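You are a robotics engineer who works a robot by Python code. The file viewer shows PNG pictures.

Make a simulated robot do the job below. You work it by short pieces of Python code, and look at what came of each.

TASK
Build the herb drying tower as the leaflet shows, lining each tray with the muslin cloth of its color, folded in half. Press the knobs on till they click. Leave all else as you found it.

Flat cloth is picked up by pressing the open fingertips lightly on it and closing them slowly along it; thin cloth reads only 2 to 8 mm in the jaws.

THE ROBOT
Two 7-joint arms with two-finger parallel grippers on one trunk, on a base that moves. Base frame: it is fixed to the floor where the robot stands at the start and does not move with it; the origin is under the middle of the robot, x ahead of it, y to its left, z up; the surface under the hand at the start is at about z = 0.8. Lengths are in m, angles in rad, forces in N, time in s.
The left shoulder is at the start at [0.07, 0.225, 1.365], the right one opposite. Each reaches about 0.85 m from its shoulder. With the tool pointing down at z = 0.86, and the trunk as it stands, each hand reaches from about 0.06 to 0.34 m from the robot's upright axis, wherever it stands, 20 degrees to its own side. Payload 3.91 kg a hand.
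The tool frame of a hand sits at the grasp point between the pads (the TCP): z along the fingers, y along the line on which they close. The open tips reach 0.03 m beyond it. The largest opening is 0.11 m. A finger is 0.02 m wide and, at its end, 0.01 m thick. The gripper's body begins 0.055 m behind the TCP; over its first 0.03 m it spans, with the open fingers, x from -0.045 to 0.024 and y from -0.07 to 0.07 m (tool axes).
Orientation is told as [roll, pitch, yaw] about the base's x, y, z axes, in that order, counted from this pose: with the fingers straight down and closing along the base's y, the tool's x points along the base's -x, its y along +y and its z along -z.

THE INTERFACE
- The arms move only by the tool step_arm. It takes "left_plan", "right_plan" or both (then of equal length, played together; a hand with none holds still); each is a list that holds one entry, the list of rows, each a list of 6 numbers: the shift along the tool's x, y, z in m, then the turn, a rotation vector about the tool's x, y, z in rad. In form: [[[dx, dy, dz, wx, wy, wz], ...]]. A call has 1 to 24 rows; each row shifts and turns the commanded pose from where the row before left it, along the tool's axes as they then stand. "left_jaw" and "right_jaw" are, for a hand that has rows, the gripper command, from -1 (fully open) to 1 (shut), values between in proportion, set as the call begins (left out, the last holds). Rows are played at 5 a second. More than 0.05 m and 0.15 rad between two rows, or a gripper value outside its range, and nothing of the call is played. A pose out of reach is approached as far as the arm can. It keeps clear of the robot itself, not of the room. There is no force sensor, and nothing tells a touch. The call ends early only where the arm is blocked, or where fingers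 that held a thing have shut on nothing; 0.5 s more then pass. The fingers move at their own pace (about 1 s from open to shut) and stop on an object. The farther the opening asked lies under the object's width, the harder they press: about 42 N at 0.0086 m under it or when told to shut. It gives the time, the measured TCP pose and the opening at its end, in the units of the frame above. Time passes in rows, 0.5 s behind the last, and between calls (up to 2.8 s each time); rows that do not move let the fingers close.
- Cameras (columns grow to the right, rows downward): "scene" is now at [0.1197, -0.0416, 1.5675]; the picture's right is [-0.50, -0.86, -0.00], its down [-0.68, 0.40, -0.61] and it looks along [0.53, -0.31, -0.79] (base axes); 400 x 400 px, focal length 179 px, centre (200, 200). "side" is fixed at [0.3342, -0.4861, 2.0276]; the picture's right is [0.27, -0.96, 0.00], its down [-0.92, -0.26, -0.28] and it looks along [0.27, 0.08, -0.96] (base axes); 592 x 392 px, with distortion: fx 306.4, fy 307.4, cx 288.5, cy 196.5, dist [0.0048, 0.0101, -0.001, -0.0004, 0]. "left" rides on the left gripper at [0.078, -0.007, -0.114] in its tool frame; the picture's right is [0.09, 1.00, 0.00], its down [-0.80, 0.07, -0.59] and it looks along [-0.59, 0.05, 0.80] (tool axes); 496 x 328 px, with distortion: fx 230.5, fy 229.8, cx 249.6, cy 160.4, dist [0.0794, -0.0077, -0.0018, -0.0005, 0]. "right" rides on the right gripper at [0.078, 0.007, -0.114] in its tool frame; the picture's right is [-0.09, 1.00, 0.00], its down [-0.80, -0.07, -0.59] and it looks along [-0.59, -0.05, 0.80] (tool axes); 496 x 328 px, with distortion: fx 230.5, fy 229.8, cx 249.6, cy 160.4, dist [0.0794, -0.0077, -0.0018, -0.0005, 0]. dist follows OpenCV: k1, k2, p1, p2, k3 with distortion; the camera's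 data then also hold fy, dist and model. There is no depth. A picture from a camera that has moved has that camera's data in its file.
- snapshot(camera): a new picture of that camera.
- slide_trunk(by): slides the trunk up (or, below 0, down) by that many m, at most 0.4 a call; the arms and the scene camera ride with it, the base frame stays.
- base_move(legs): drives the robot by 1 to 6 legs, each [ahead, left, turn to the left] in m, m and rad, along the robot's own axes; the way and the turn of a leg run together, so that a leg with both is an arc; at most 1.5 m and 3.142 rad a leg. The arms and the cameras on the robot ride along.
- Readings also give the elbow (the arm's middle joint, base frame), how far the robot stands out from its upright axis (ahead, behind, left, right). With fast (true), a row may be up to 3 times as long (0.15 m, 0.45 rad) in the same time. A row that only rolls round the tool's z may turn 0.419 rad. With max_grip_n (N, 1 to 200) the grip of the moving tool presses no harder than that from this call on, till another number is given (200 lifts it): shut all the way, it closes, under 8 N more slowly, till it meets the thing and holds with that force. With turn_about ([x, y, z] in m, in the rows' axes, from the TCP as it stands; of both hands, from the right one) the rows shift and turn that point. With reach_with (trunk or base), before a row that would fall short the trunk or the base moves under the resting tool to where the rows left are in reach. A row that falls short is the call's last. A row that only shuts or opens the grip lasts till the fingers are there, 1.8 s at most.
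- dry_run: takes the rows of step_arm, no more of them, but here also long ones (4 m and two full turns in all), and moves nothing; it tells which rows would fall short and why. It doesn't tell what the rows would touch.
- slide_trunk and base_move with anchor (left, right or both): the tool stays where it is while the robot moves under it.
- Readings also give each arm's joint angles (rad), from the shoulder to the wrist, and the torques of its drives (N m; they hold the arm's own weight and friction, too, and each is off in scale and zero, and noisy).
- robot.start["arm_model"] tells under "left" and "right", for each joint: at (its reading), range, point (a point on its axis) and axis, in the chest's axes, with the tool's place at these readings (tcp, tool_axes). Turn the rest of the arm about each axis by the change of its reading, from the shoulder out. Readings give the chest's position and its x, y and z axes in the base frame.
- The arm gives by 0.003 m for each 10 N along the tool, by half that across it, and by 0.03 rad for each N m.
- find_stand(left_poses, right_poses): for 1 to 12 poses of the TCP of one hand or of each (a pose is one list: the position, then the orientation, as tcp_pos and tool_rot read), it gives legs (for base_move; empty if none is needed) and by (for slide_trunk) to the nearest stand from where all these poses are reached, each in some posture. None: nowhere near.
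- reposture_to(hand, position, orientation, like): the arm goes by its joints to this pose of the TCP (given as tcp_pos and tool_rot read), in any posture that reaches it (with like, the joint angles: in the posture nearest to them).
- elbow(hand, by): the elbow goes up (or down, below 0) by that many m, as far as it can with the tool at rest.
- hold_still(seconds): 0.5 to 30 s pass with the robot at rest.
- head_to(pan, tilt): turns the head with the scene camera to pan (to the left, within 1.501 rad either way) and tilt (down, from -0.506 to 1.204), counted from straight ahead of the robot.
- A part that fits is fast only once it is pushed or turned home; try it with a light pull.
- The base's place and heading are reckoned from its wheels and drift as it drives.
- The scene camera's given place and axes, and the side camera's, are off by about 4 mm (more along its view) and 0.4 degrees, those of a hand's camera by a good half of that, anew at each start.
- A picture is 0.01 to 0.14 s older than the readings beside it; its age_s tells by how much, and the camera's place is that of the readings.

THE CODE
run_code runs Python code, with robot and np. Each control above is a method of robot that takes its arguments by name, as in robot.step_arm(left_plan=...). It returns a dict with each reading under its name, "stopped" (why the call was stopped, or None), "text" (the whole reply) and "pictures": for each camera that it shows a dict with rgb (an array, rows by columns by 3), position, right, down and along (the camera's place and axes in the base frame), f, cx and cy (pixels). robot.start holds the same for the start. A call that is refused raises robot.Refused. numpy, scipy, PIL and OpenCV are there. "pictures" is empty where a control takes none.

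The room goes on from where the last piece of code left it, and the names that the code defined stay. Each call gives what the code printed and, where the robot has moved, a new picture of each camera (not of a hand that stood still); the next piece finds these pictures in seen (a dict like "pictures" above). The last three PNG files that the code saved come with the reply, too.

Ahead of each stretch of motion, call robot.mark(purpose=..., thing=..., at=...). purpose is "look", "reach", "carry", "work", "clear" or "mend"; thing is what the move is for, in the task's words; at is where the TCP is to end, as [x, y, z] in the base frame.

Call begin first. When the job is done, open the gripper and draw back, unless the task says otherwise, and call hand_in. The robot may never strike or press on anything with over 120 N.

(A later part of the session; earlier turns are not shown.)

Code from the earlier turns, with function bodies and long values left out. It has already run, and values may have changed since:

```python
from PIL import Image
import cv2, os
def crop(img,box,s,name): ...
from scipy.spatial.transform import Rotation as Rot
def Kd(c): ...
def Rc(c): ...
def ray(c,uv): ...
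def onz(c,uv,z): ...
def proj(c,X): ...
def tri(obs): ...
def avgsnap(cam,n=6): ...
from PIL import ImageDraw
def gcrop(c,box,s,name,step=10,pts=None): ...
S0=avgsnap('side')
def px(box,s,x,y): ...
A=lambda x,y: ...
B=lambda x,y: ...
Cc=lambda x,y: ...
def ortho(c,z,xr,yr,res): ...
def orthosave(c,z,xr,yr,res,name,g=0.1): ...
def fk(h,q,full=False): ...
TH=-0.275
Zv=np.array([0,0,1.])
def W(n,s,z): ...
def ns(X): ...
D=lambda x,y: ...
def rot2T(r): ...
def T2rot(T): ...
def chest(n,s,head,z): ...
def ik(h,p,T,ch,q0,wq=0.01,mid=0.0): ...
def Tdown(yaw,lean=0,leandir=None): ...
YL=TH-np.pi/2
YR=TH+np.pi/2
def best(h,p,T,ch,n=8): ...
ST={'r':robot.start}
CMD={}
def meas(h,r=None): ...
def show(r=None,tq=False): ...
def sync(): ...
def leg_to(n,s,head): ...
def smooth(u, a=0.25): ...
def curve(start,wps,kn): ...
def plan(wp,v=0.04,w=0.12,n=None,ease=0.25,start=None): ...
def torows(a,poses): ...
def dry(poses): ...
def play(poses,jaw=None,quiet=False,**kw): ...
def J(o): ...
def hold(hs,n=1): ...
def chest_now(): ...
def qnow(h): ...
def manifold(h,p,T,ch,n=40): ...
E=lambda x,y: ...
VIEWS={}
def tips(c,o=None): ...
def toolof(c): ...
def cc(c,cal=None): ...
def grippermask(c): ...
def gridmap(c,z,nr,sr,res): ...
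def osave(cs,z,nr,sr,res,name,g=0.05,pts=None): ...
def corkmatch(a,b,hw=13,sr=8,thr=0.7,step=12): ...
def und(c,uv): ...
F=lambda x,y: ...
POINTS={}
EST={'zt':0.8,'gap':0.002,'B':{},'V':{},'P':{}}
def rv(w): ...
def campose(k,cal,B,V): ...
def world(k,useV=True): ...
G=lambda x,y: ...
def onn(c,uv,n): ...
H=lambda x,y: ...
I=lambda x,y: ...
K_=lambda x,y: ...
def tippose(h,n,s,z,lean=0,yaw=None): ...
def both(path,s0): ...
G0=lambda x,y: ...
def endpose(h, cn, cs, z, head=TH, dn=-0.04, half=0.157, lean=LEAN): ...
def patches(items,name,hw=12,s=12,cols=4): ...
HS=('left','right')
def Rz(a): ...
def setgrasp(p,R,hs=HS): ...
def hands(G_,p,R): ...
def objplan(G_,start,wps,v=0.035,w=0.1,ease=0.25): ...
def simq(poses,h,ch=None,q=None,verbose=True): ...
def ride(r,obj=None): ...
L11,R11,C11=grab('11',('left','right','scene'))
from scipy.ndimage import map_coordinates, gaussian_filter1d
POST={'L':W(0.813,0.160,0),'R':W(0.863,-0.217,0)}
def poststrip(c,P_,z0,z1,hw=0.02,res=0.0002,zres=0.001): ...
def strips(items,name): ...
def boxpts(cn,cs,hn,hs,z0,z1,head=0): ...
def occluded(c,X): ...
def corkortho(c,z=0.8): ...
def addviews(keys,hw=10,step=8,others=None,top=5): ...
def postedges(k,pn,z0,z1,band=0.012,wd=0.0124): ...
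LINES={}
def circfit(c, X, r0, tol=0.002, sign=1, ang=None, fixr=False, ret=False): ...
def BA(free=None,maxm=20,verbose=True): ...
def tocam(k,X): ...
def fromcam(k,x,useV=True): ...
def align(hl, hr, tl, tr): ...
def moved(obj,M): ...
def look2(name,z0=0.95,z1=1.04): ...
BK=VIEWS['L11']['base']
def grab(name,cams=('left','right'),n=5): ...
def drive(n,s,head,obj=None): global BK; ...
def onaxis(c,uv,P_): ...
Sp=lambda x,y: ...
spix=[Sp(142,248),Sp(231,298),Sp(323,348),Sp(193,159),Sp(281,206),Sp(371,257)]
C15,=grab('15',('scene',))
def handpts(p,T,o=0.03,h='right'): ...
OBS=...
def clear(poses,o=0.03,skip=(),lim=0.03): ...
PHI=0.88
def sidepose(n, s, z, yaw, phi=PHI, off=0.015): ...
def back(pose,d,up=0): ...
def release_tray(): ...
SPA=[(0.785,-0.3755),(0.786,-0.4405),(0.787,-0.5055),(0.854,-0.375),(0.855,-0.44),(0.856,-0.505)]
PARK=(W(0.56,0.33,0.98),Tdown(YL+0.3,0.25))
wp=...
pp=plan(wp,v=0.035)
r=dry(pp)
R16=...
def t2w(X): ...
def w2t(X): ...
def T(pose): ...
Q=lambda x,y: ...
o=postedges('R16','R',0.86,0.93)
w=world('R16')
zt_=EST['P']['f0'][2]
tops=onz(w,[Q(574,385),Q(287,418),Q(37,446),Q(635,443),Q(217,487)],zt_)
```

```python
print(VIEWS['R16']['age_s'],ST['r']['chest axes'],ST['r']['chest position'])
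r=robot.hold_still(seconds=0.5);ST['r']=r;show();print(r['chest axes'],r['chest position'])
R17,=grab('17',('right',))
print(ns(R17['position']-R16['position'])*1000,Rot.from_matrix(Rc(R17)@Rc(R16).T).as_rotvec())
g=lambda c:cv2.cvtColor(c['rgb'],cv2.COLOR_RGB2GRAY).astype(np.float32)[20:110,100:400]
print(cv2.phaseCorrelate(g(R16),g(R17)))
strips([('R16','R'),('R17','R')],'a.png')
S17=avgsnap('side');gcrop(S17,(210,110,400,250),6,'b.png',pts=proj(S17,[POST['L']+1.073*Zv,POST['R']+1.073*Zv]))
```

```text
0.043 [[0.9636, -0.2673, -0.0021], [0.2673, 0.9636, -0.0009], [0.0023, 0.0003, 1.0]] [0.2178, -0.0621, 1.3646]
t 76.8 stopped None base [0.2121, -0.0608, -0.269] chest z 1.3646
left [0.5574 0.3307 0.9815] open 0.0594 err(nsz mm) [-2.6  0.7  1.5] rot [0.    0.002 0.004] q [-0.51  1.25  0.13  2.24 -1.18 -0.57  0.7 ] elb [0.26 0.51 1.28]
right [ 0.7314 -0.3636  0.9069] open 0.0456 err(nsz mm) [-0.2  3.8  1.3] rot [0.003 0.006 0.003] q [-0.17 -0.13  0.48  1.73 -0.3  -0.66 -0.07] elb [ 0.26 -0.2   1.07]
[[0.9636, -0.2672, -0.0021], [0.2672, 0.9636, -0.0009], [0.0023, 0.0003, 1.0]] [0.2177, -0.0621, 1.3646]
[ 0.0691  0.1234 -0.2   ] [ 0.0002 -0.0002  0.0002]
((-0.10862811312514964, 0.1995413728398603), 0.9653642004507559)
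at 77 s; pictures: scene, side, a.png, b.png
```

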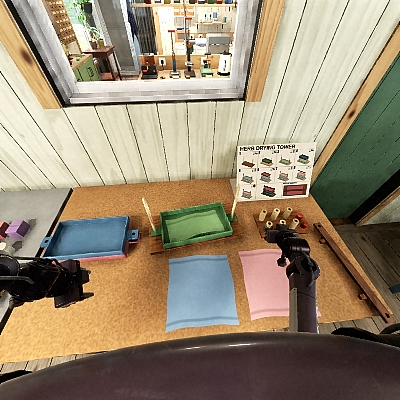

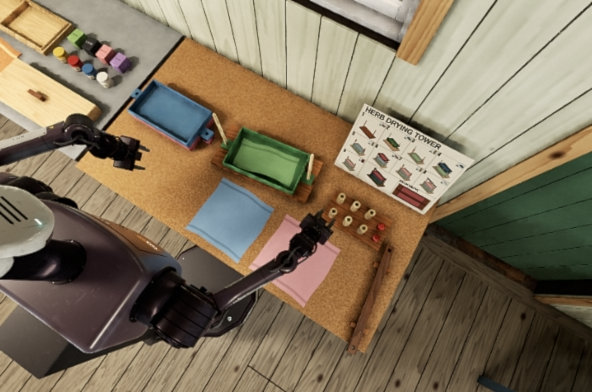

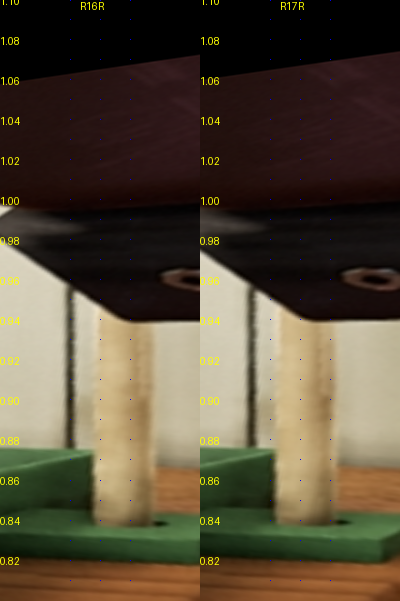

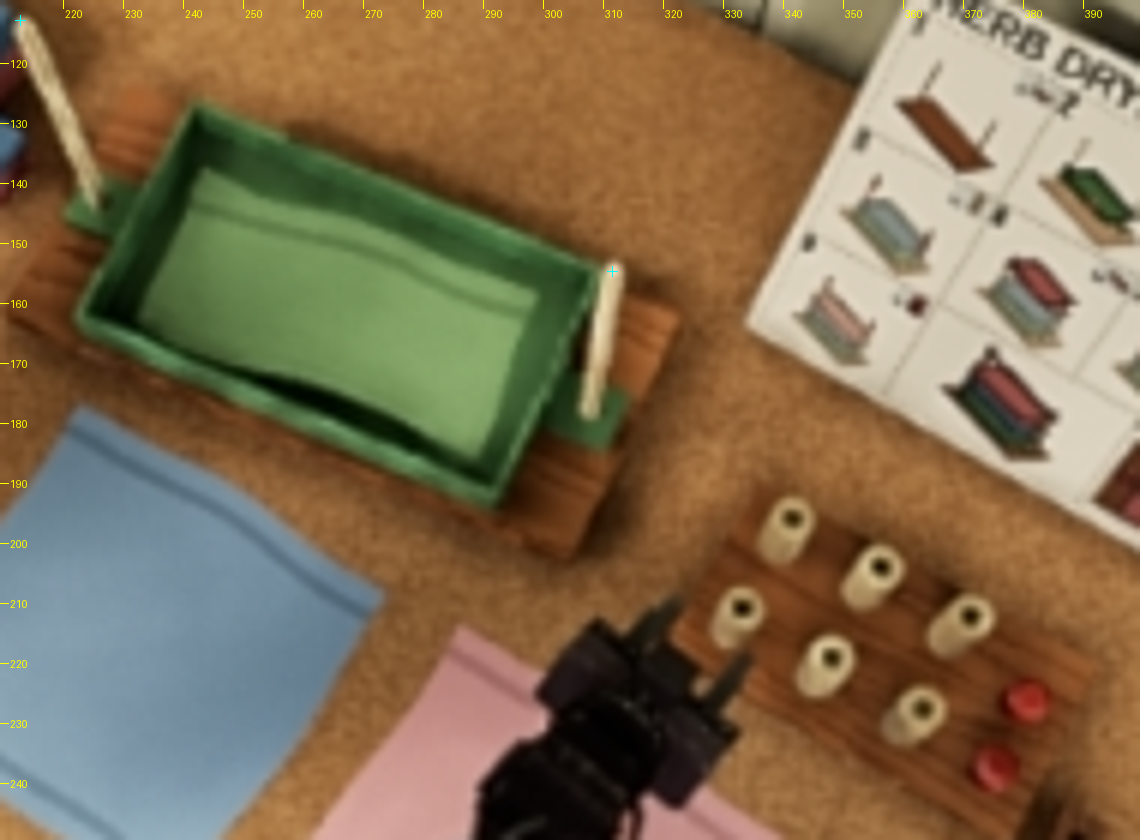

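```python
def postedges(k,pn,z0,z1,band=0.012,wd=0.0121,rng=0.0035):
    c=world(k);im,zs,ts,e=poststrip(c,POST[pn],z0,z1);out=[];nb=int(band/0.001)
    for i in range(0,len(zs)-nb+1,nb):
        pr=im[i:i+nb].astype(float).mean(0);g=np.linalg.norm(gaussian_filter1d(pr,2.5,axis=0,order=1),axis=1)
        best=max(((np.sqrt(g[a])+np.sqrt(g[a+w_]),a,a+w_) for w_ in range(int((wd-0.0007)/0.0002),int((wd+0.0009)/0.0002)) for a in range(5,len(ts)-5-w_) if abs(ts[a]+ts[a+w_])/2<rng))
        t=(ts[best[1]]+ts[best[2]])/2;z=zs[i:i+nb].mean();out.append((z,t,ts[best[1]]-ts[best[2]],*proj(c,POST[pn]*[1,1,0]+z*Zv+t*e)))
    return np.array(out)
del LINES['R16','R'];EST['V']['R16']=np.zeros(6)
o=postedges('R16','R',0.845,0.92);print(o[:,1]*1000);LINES['R16','R']=o[:,3:5]
BA();print(EST['V']['R16'])
w=world('R16');zt_=EST['P']['f0'][2]
tops=onz(w,[Q(574,385),Q(287,418),Q(37,446),Q(635,443),Q(217,487)],zt_);print(ns(tops))
for X,uv in zip(tops,(Q(556,57),Q(270,118))):
    d=X-w['position'];d[2]=0;d/=np.linalg.norm(d);print('foot',ns(onaxis(w,uv,X-0.0143*d)))
print('side',ns(onz(S0,spix,0.87)))
```

```text
[ 3.3  3.1  2.6  2.5 -1.3 -0.7]
rms [0.46, 1.06, 0.61, 1.39, 0.58] zt 0.8004 gap 0.0012
CAL [-0.0016 -0.0008  0.0013 -0.0036 -0.0005  0.0031] [ 0.0004 -0.0006  0.0048  0.0007  0.0011 -0.0002]
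B {(0, 0, 0): array([ 0.0024,  0.001 , -0.0021]), (0.2121, -0.061, -0.269): array([-0.0007,  0.0022, -0.0011])}
posts [0.814 0.159 0.   ] [ 0.8597 -0.2184  0.    ] dist 0.3802 [0.0004 0.0004 0.0007 0.0007]
f0 [ 0.8541 -0.3771  0.8696] sd [0.0012 0.0011 0.001 ]
[ 0.0004 -0.0015 -0.0003  0.0007  0.0004 -0.0018]
[[ 0.7861 -0.3789  0.8696]
 [ 0.7862 -0.4443  0.8696]
 [ 0.7874 -0.5073  0.8696]
 [ 0.8553 -0.3777  0.8696]
 [ 0.8574 -0.5094  0.8696]]
foot [ 0.7723 -0.3751  0.8095]
foot [ 0.7739 -0.4368  0.8103]
side [[ 0.7866 -0.3754  0.87  ]
 [ 0.7879 -0.4403  0.87  ]
 [ 0.7902 -0.5057  0.87  ]
 [ 0.8565 -0.3745  0.87  ]
 [ 0.8587 -0.4388  0.87  ]
 [ 0.8592 -0.5044  0.87  ]]
at 77 s; pictures: none, as the robot has not moved
```

```python
LINES['R16','R']=o[-2:,3:5];EST['V']['R16']=np.zeros(6)
BA();print(EST['V']['R16'])
w=world('R16');zt_=EST['P']['f0'][2]
tops=onz(w,[Q(574,385),Q(287,418),Q(37,446),Q(635,443),Q(217,487)],zt_);print(ns(tops))
ft=[]
for X,uv in zip(tops,(Q(556,57),Q(270,118))):
    d=X-w['position'];d[2]=0;d/=np.linalg.norm(d);print('foot',ns(onaxis(w,uv,X-0.0143*d)),'axis from foot',ns(onz(w,uv,0.8103)+0.0143*d))
# model overlay
def cyl(X,z0,z1,r):
    a=np.linspace(0,2*np.pi,24);return np.array([[X[0]+r*np.cos(t),X[1]+r*np.sin(t),z] for z in(z0,z1) for t in a])
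def overlay(c,box,s,name,X):
    gcrop(c,box,s,name);im=Image.open(name);d=ImageDraw.Draw(im)
    for p in proj(c,X):
        x=(p[0]-box[0]+.5)*s;y=(p[1]-box[1]+.5)*s;d.ellipse([x-1,y-1,x+1,y+1],fill=(0,0,255))
    im.save(name)
overlay(w,(140,25,290,150),8,'a.png',np.vstack([cyl(X,0.8103,0.8703,0.014) for X in onz(w,[Q(574,385),Q(287,418),Q(635,443)],0.8703)]))
```

```text
rms [0.46, 0.05, 0.6, 0.55, 0.49] zt 0.8004 gap 0.0013
CAL [-0.0018 -0.0008  0.0012 -0.0038  0.      0.0026] [ 0.0003 -0.0007  0.0046 -0.0001  0.0017 -0.0007]
B {(0, 0, 0): array([ 0.0023,  0.0008, -0.0022]), (0.2121, -0.061, -0.269): array([-0.0009,  0.0023, -0.0012])}
posts [0.814 0.159 0.   ] [ 0.8604 -0.2189  0.    ] dist 0.3807 [0.0004 0.0004 0.0007 0.0007]
f0 [ 0.8533 -0.3759  0.8704] sd [0.0012 0.001  0.0009]
[ 0. -0. -0. -0.  0. -0.]
[[ 0.7841 -0.3772  0.8704]
 [ 0.7846 -0.4424  0.8704]
 [ 0.7863 -0.5055  0.8704]
 [ 0.8534 -0.3759  0.8704]
 [ 0.8567 -0.5077  0.8704]]
foot [ 0.7703 -0.3734  0.8106] axis from foot [ 0.7848 -0.3766  0.8103]
foot [ 0.7723 -0.4349  0.8113] axis from foot [ 0.7863 -0.4429  0.8103]
at 77 s; pictures: a.png
```

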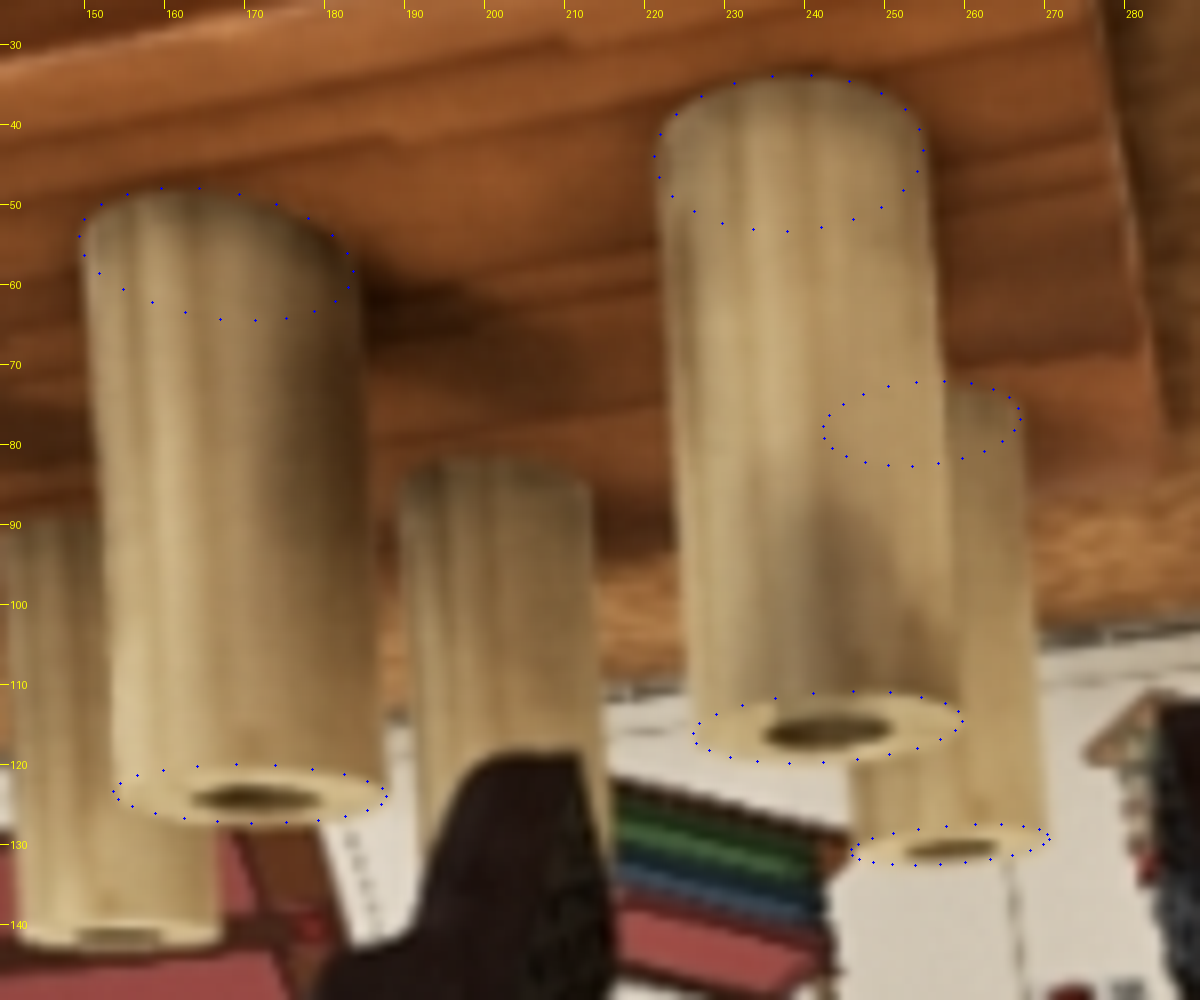

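```python
SPA=[(0.7847,-0.3768),(0.786,-0.4425),(0.787,-0.5065),(0.8535,-0.3759),(0.855,-0.4405),(0.856,-0.506)]
sync()
GZ=0.856
def R1_(ps): return {'right':ps}
def pick_spacer(i,yaw,name):
    g=T(sidepose(*SPA[i],GZ,yaw))
    pp=plan(R1_([back(g,0.02),g]),v=0.016);clear(pp,0.046,skip=('spacers',),lim=0.02)
    play(pp,quiet=True);play(hold(['right']),jaw=1,max_grip_n=15,quiet=True);show()
    c,=grab(name,('right',));w=world('R'+name)
    overlay(w,(180,40,320,200),6,'a.png',cyl(W(*SPA[i],0),0.8103,0.8703,0.014))
    return w
w=pick_spacer(0,-0.15,'18')
```

```text
right clear {}
t 80.5 stopped None base [0.2121, -0.0608, -0.269] chest z 1.3646
left [0.5577 0.3305 0.9815] open 0.0594 err(nsz mm) [ 0.3 -0.2  0. ] rot [0. 0. 0.] q [-0.51  1.25  0.14  2.24 -1.18 -0.57  0.7 ] elb [0.26 0.51 1.28]
right [ 0.7755 -0.3773  0.8656] open 0.0269 err(nsz mm) [ 0.3 -0.9  0. ] rot [-0.002 -0.002  0.001] q [-0.02 -0.05  0.47  1.45 -0.26 -0.54 -0.1 ] elb [ 0.31 -0.22  1.06]
at 80 s; pictures: scene, right, side, a.png
```

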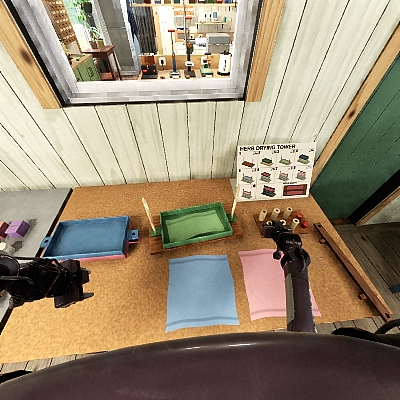

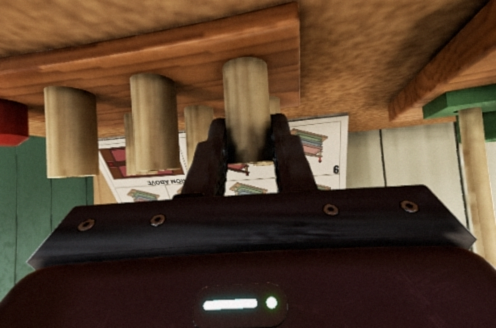

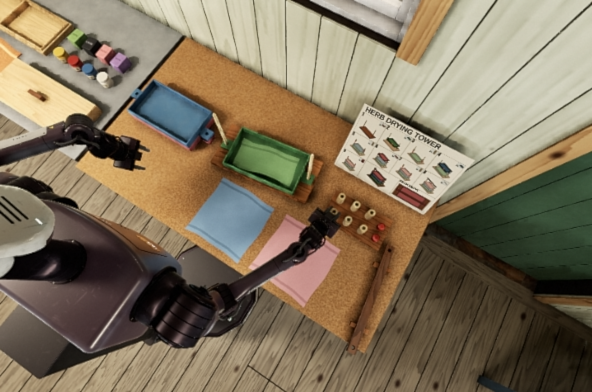

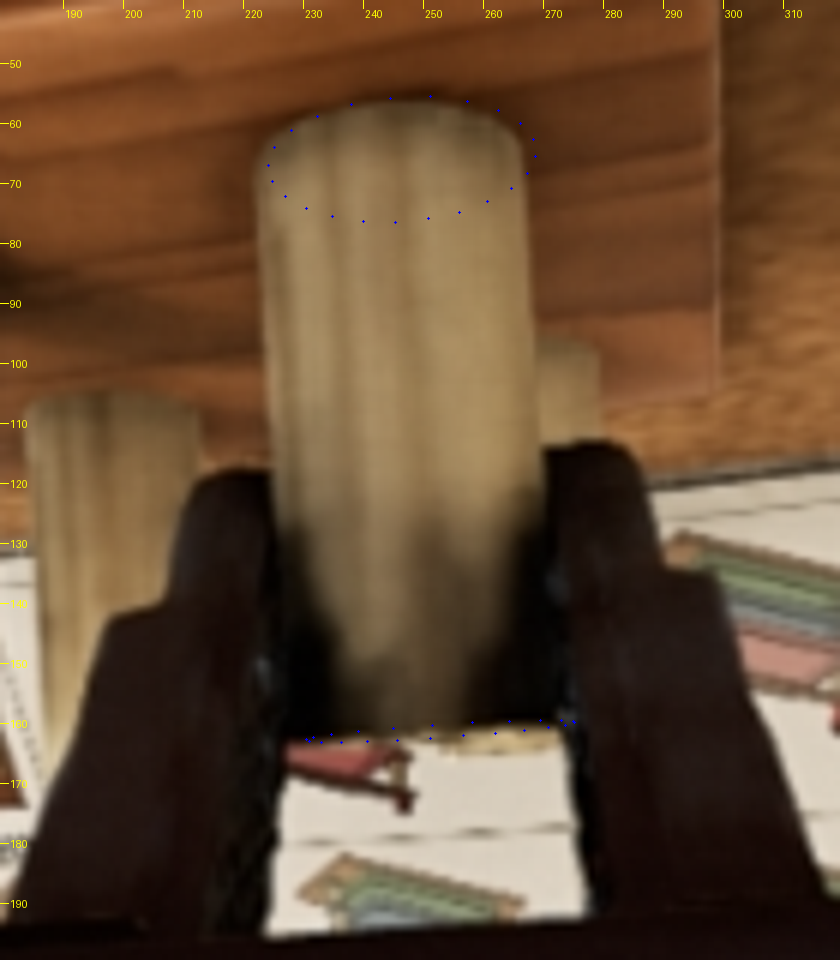

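```python
GH=GZ-0.8103; TIP=1.073
def postns(pn): return tuple(ns(POST[pn])[:2])
YAWP={'R':0.0,'L':0.45}
def carry_spacer(i,yaw,pn,name,go=True):
    n,s=postns(pn);zh=TIP+0.018+GH;y1=YAWP[pn]
    wps=[sidepose(*SPA[i],GZ+0.07,yaw)]
    if pn=='R': wps+=[sidepose(0.80,(SPA[i][1]+s)/2-0.02,1.07,(yaw+y1)/2),sidepose(n-0.012,s-0.02,zh+0.004,y1),sidepose(n,s,zh,y1)]
    else: wps+=[sidepose(0.765,-0.32,1.07,yaw+0.1),sidepose(0.765,-0.12,zh+0.008,0.15),sidepose(n-0.02,s-0.04,zh+0.008,y1-0.03),sidepose(n,s,zh,y1)]
    pp=plan(R1_([T(x) for x in wps]),v=0.04);r=dry(pp);clear(pp,0.027,skip=('spacers',),lim=0.03)
    if 'every row' in r['text'] and go:
        robot.mark(purpose='carry',thing='spacer',at=T(sidepose(n,s,SEAT+GH,y1))[0].tolist())
        play(pp);look_spacer(name,pn)
def look_spacer(name,pn):
    c,=grab(name,('right',));w=world('R'+name);p,T_=c['tool'];ax=t2w(p+0.015*T_[:,2])
    print('axis off mm',(ns(ax-POST[pn])*1000)[:2],'bottom',ax[2]-GH)
    overlay(w,(190,0,310,170),6,'a.png',np.vstack([cyl(ax,ax[2]-GH,ax[2]-GH+0.06,0.014),cyl(POST[pn],TIP,TIP,0.003),cyl(POST[pn],TIP-0.006,TIP-0.02,0.006)]))
SEAT=0.839
carry_spacer(0,-0.15,'R','19')
```

```text
13 rows: every row is in reach
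right clear {}
t 83.5 stopped None base [0.2121, -0.0608, -0.269] chest z 1.3642
left [0.5577 0.3305 0.9815] open 0.0594 err(nsz mm) [ 0.3 -0.2  0. ] rot [-0.002 -0.     0.   ] q [-0.52  1.25  0.14  2.24 -1.18 -0.57  0.71] elb [0.26 0.51 1.28]
right [ 0.8491 -0.2207  1.1473] open 0.0269 err(nsz mm) [-1.4 -0.6  1. ] rot [-0.003 -0.     0.001] q [ 0.27  0.06 -0.01  1.92 -0.13 -1.29  0.17] elb [ 0.39 -0.24  1.08]
axis off mm [-1.441 -0.604] bottom 1.0920544180179292
at 83 s; pictures: scene, right, side, a.png
```

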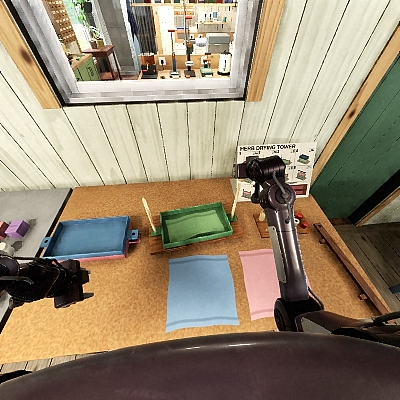

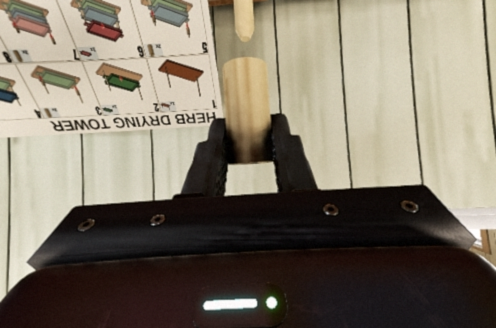

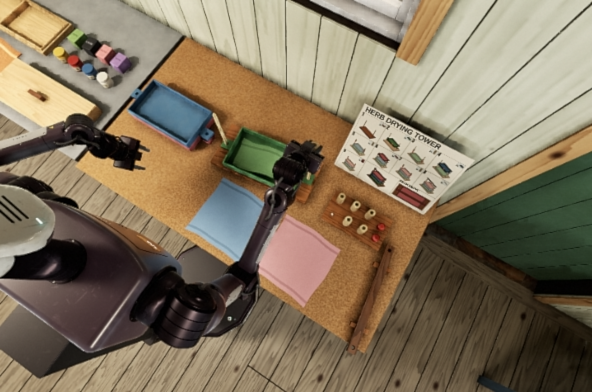

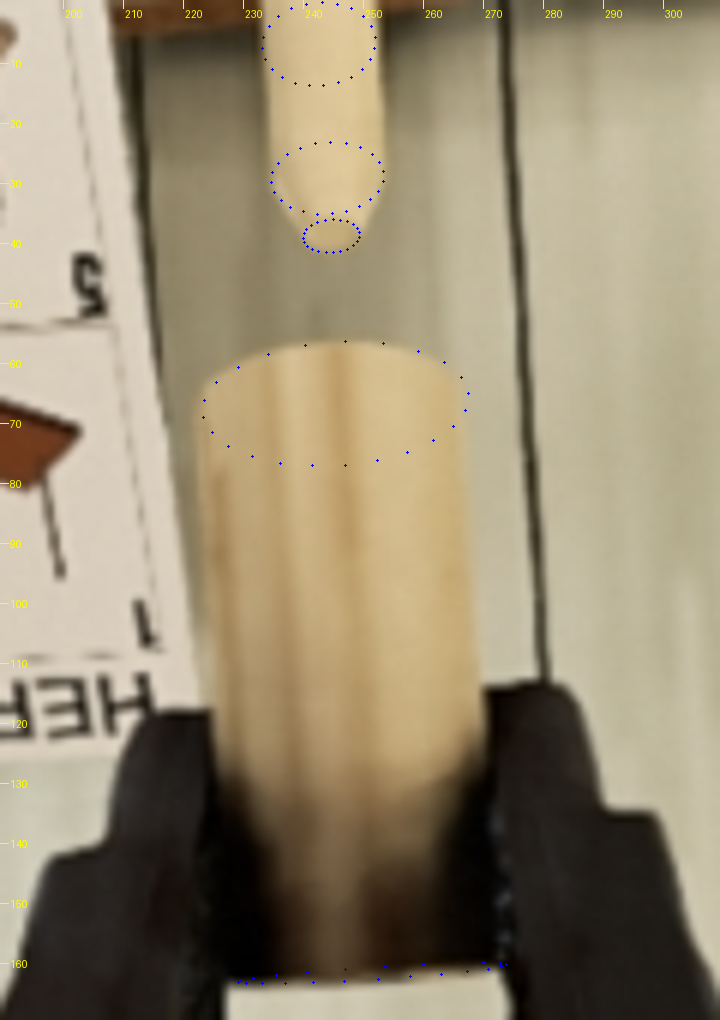

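```python
def shift(pose,dn=0,ds=0,dz=0): return (pose[0]+W(dn,ds,dz),pose[1])
def errz(h): return (meas(h)[0]-CMD[h][0])[2]
def thread_spacer(dn,ds,seat):
    p,T_=meas('right');zb=(p+0.015*T_[:,2])[2]-GH;c=CMD['right'];e0=errz('right')
    a=shift(c,dn,ds,0);rows=[shift(a,dz=-d) for d in(0.004,0.010,0.016,0.022,0.028,0.036,0.046)]
    play(R1_(rows),quiet=True);print('threaded: err',(ns(meas('right')[0]-CMD['right'][0])*1000).round(1))
    if abs(errz('right')-e0)>0.002: return False
    tot=zb-seat+0.0005
    p1=plan(R1_([shift(a,dz=-(tot-0.008))]),v=0.03,ease=0.2)['right']+[shift(a,dz=-(tot-0.003)),shift(a,dz=-tot)]
    play(R1_(p1),quiet=True);show(tq=True);return True
ok=thread_spacer(0.001,0.001,0.839);look_spacer('20','R')
```

```text
threaded: err [-1.  -0.7  0.9]
t 88.6 stopped None base [0.2121, -0.0608, -0.269] chest z 1.3642
left [0.5575 0.3306 0.9815] open 0.0594 err(nsz mm) [ 0.  -0.1  0. ] rot [-0.002 -0.     0.   ] q [-0.51  1.25  0.14  2.24 -1.18 -0.57  0.71] elb [0.26 0.51 1.28]
   tq [5.38, 8.49, 6.49, 3.1, 0.51, -0.09, 0.14]
right [ 0.8518 -0.2195  0.8936] open 0.0269 err(nsz mm) [ 0.2 -0.4  0.9] rot [-0.004 -0.004  0.001] q [ 0.11  0.11 -0.14  1.37  0.02 -0.59  0.16] elb [ 0.35 -0.26  1.07]
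   tq [9.44, 0.61, 0.93, 6.5, 0.03, 0.25, -0.03]
axis off mm [1.2809 0.5654] bottom 0.8384007762192082
at 89 s; pictures: scene, right, side, a.png
```

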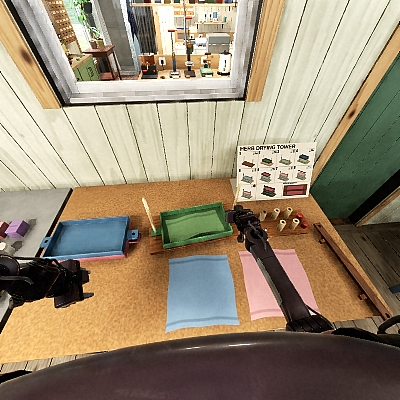

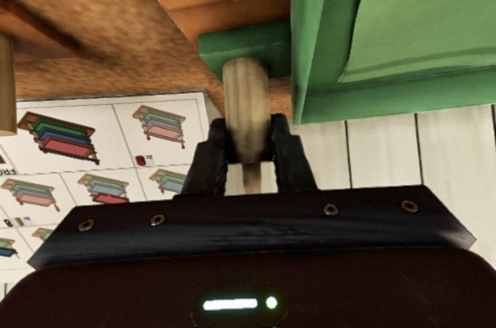

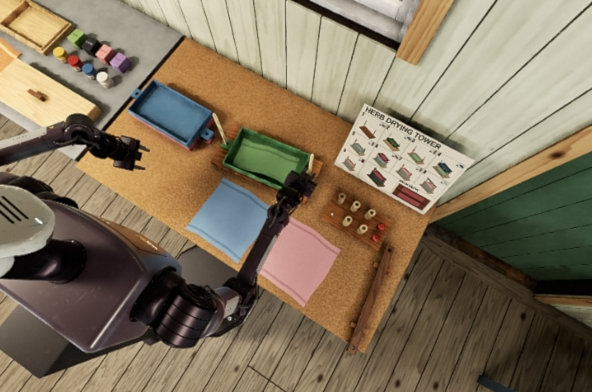

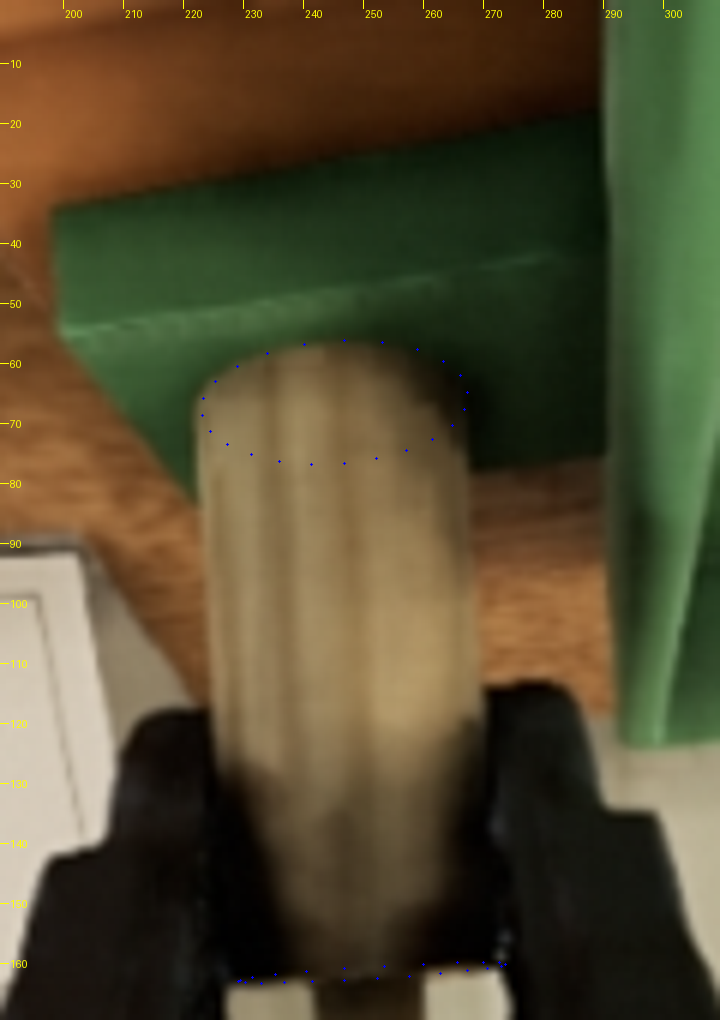

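```python
def spacer_to_next(i,yaw,name,zmid=None):
    c=CMD['right'];g=T(sidepose(*SPA[i],GZ,yaw));pre=back(g,0.055,0.005);a=back(c,0.05,0.0)
    far=i>=3
    wps=[a,pre,back(g,0.02),g] if not far else [a,back(g,0.07,0.01),back(g,0.025),g]
    pp=plan(R1_(wps),v=0.028,ease=0.22);r=dry(pp);clear(pp,0.046,skip=('spacers',),lim=0.02)
    if 'every row' not in r['text']: return
    robot.mark(purpose='clear',thing='spacer',at=a[0].tolist())
    play(hold(['right']),jaw=J(0.046),quiet=True)
    robot.mark(purpose='reach',thing='spacer',at=g[0].tolist())
    play(pp,quiet=True);play(hold(['right']),jaw=1,max_grip_n=15,quiet=True);show()
    c,=grab(name,('right',));w=world('R'+name)
    overlay(w,(180,40,320,200),5,'b.png',cyl(W(*SPA[i],0),0.8103,0.8703,0.014))
    return abs(ST['r']['right_opening']-0.027)<0.002
if spacer_to_next(1,-0.2,'21'):
    carry_spacer(1,-0.2,'L','22')
```

```text
16 rows: every row is in reach
right clear {'postR': (0.015, 1, 2), 'tower': (0.008, 0, 19)}
t 96.0 stopped None base [0.2121, -0.0608, -0.269] chest z 1.3642
left [0.558  0.3303 0.9812] open 0.0594 err(nsz mm) [ 0.5 -0.4 -0.3] rot [0. 0. 0.] q [-0.51  1.25  0.13  2.24 -1.18 -0.57  0.7 ] elb [0.26 0.51 1.27]
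right [ 0.7769 -0.4418  0.8653] open 0.0265 err(nsz mm) [ 0.2 -0.3 -0.3] rot [-0.004 -0.001 -0.001] q [-0.06  0.31  0.24  1.36 -0.24 -0.44  0.33] elb [ 0.3  -0.32  1.08]
26 rows: every row is in reach
right clear {}
t 102.8 stopped None base [0.2121, -0.0608, -0.269] chest z 1.3641
left [0.5581 0.3311 0.9809] open 0.0594 err(nsz mm) [ 0.6  0.4 -0.6] rot [-0.002  0.001 -0.   ] q [-0.51  1.25  0.13  2.24 -1.18 -0.58  0.71] elb [0.26 0.51 1.27]
right [0.8035 0.1524 1.1461] open 0.0265 err(nsz mm) [-1.4 -0.3 -0.2] rot [ 0.003 -0.003 -0.002] q [ 0.71 -0.02 -0.88  1.56 -0.34 -1.22  0.91] elb [ 0.5  -0.2   1.15]
axis off mm [-1.3904 -0.2364] bottom 1.0908775352224431
at 103 s; pictures: scene, right, side, b.png, a.png
```

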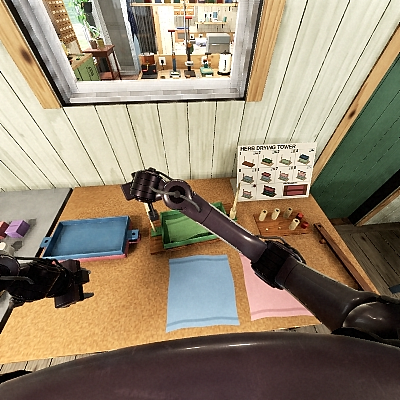

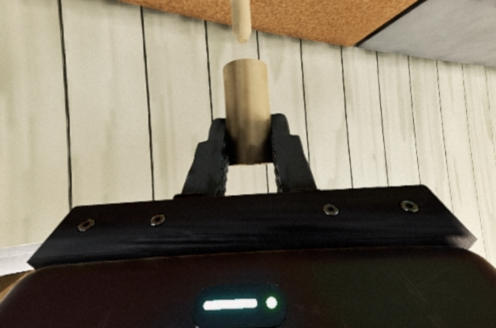

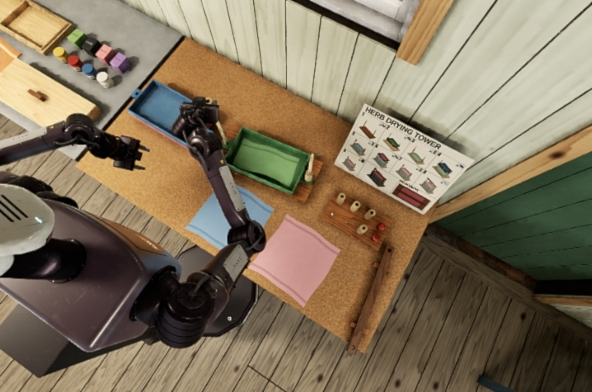

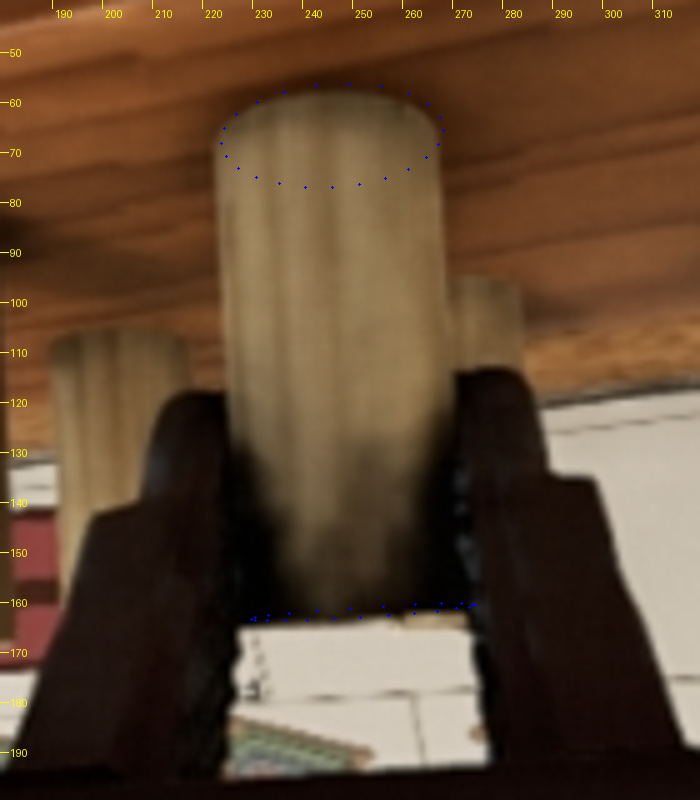

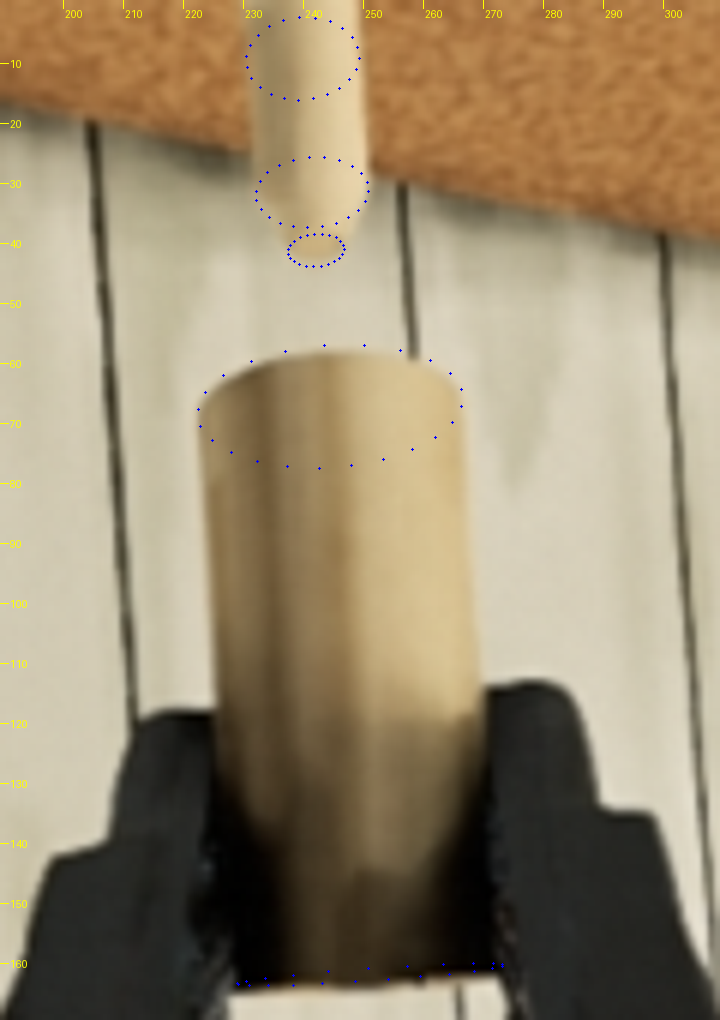

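```python
pp=plan(R1_([shift(CMD['right'],0.001,0,-0.253)]),v=0.03);r=dry(pp);clear(pp,0.046,lim=0.02)
if 'every row' in r['text']:
    ok=thread_spacer(0.0008,0.0,0.8385);look_spacer('23','L')
```

```text
12 rows: every row is in reach
right clear {'postL': (0.014, 11, 22), 'tower': (0.005, 11, 3)}
threaded: err [-1.  -0.5 -1. ]
t 108.0 stopped None base [0.2121, -0.0608, -0.269] chest z 1.3649
left [0.5581 0.3311 0.981 ] open 0.0594 err(nsz mm) [ 0.6  0.4 -0.5] rot [-0.002 -0.     0.   ] q [-0.51  1.25  0.13  2.24 -1.18 -0.58  0.71] elb [0.26 0.51 1.28]
   tq [4.66, 8.67, 6.61, 3.26, 0.49, -0.05, 0.12]
right [0.8055 0.1523 0.8931] open 0.0256 err(nsz mm) [-0.2 -0.4 -0.3] rot [-0.001 -0.007 -0.003] q [ 0.67 -0.03 -1.34  0.98  0.11 -0.64  0.94] elb [ 0.48 -0.2   1.13]
   tq [14.04, -5.91, 5.09, 6.39, 1.17, 0.36, -0.08]
axis off mm [ 0.6827 -0.4224] bottom 0.8379239365529337
at 108 s; pictures: scene, right, side, a.png
```

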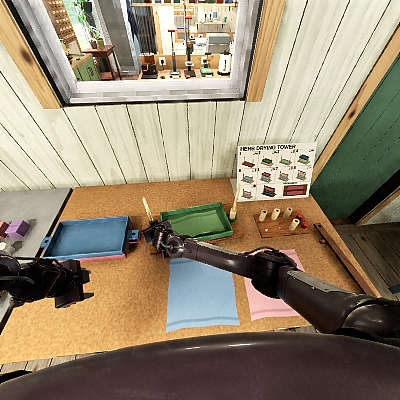

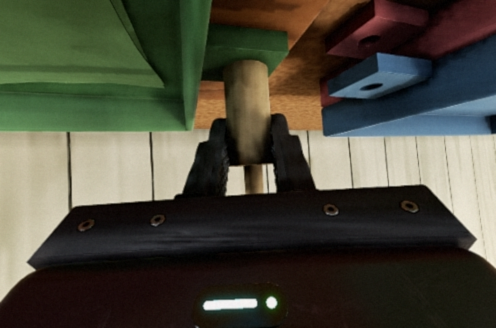

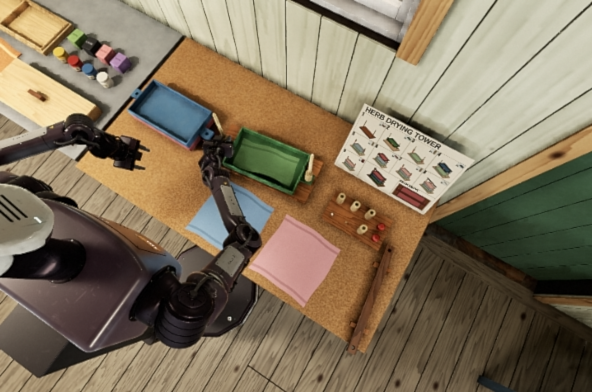

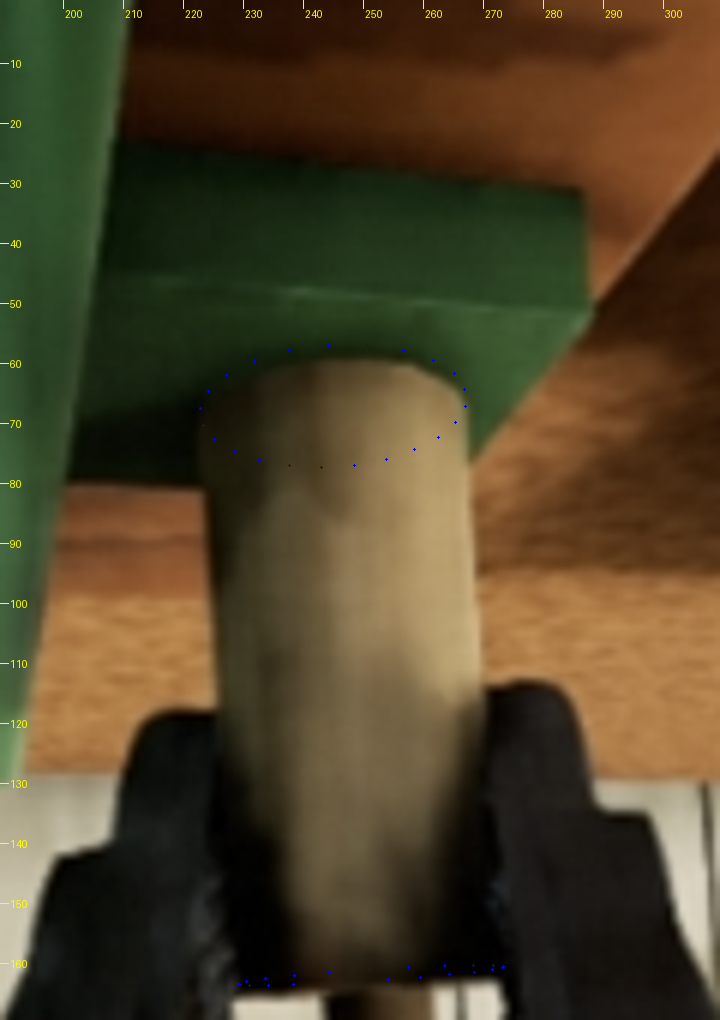

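```python
sync()
a=back(CMD['right'],0.055)
wp={'right':[a,(W(0.67,0.02,0.95),Tdown(TH+1.0,0.45,Rz(TH+0.4)[:,0])),T((W(0.555,-0.125,0.92),Tdown(YR)))],
    'left':[CMD['left'],(W(0.557,0.27,0.965),Tdown(YL+0.15,0.15)),T((W(0.557,0.068,0.92),Tdown(YL)))]}
pp=plan(wp,v=0.035);r=dry(pp);clear(pp,0.075)
manifold('left',*wp['left'][-1],chest_now())
```

```text
18 rows: every row is in reach
right clear {'postL': (0.02, 0, 41), 'tower': (0.008, 0, 2)}
left clear {}
   [-0.19 -0.39  0.    1.82 -1.47 -1.96 -0.2 ] m 0.0 elb [0.26 0.11 1.09]
   [-0.23  0.01 -0.39  1.95 -0.45 -1.76 -0.75] m 0.25 elb [0.24 0.22 1.07]
   [-0.21  0.07 -0.47  1.97 -0.21 -1.75 -0.89] m 0.26 elb [0.25 0.24 1.07]
   [-0.17  0.15 -0.59  1.97  0.13 -1.75 -1.1 ] m 0.26 elb [0.26 0.26 1.07]
   [-0.11  0.21 -0.71  1.95  0.45 -1.76 -1.29] m 0.25 elb [0.28 0.28 1.07]
   [-0.04  0.25 -0.81  1.93  0.71 -1.78 -1.45] m 0.23 elb [0.3  0.29 1.07]
   [ 0.24  0.33 -1.15  1.84  1.39 -1.93 -1.81] m 0.08 elb [0.37 0.31 1.08]
   [ 1.27  0.43 -1.88  1.87 -1.23 -0.38  1.41] m 0.24 elb [0.56 0.34 1.28]
   [ 0.97  0.48 -1.53  1.82 -1.47 -0.57  1.3 ] m 0.0 elb [0.52 0.35 1.21]
at 108 s; pictures: scene, side
```

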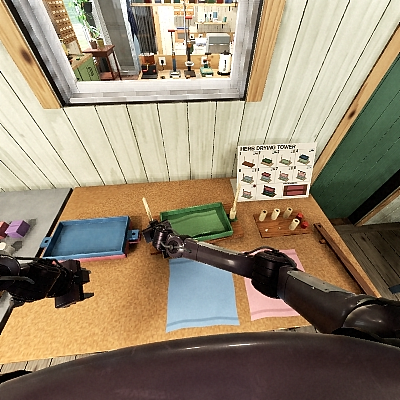

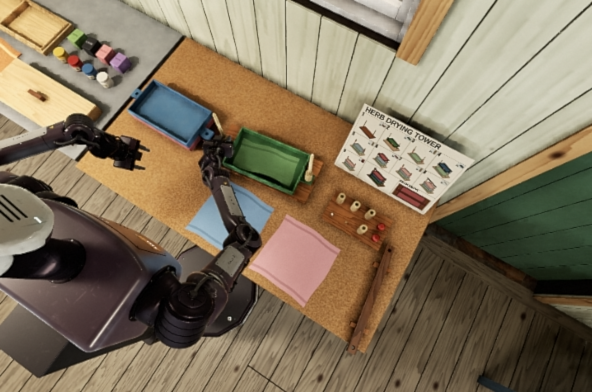

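```python
robot.mark(purpose='clear',thing='spacer',at=a[0].tolist())
play(hold(['right']),jaw=J(0.046),quiet=True,max_grip_n=200)
robot.mark(purpose='reach',thing='blue muslin cloth',at=T((W(0.555,-0.125,0.83),Tdown(YR)))[0].tolist())
pp=plan(R1_(wp['right']),v=0.035);play(pp,jaw=J(0.072),quiet=True)
def repost(h,pose,like):
    r=robot.reposture_to(hand=h,position=pose[0].tolist(),orientation=T2rot(pose[1]).tolist(),like=like);ST['r']=r;CMD[h]=pose;show()
robot.mark(purpose='reach',thing='blue muslin cloth',at=T((W(0.557,0.068,0.83),Tdown(YL)))[0].tolist())
repost('left',wp['left'][-1],[-0.17,0.15,-0.59,1.97,0.13,-1.75,-1.1])
grab('24');addviews(['L24','R24']);BA()
osave([world('L24'),world('R24')],0.802,(0.39,0.73),(-0.2,0.14),0.0005,'a.png')
```

```text
t 117.6 stopped None base [0.2121, -0.0608, -0.269] chest z 1.3641
left [0.558  0.0668 0.9203] open 0.0594 err(nsz mm) [-0.4  0.4  0.3] rot [ 0.001 -0.002 -0.   ] q [-0.18  0.15 -0.58  1.98  0.13 -1.74 -1.11] elb [0.25 0.26 1.07]
right [ 0.5574 -0.1277  0.9203] open 0.0716 err(nsz mm) [ 0.8 -1.2  0.3] rot [0.002 0.001 0.   ] q [-0.31 -0.15 -0.04  2.02 -0.86 -1.78 -0.72] elb [ 0.22 -0.18  1.08]
{('R1', 'L24'): 30, ('L1', 'L24'): 23, ('R3', 'L24'): 20, ('R2', 'L24'): 13, ('L0', 'L24'): 9, ('R1', 'R24'): 83, ('L1', 'R24'): 10, ('R0', 'R24'): 8, ('L0', 'R24'): 7}
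rms [0.45, 0.07, 0.58, 0.55, 0.49] zt 0.8003 gap 0.0013
CAL [-0.0017 -0.0008  0.0013 -0.0038 -0.0001  0.0025] [ 0.0003 -0.0008  0.0046 -0.0006  0.0015 -0.0008]
B {(0, 0, 0): array([ 0.0022,  0.0009, -0.0023]), (0.2121, -0.061, -0.269): array([-0.0011,  0.0019, -0.0008])}
posts [0.8141 0.1589 0.    ] [ 0.8606 -0.2191  0.    ] dist 0.3808 [0.0004 0.0003 0.0006 0.0006]
f0 [ 0.8535 -0.3761  0.8704] sd [0.0011 0.001  0.0009]
at 118 s; pictures: scene, right, left, side, a.png
```

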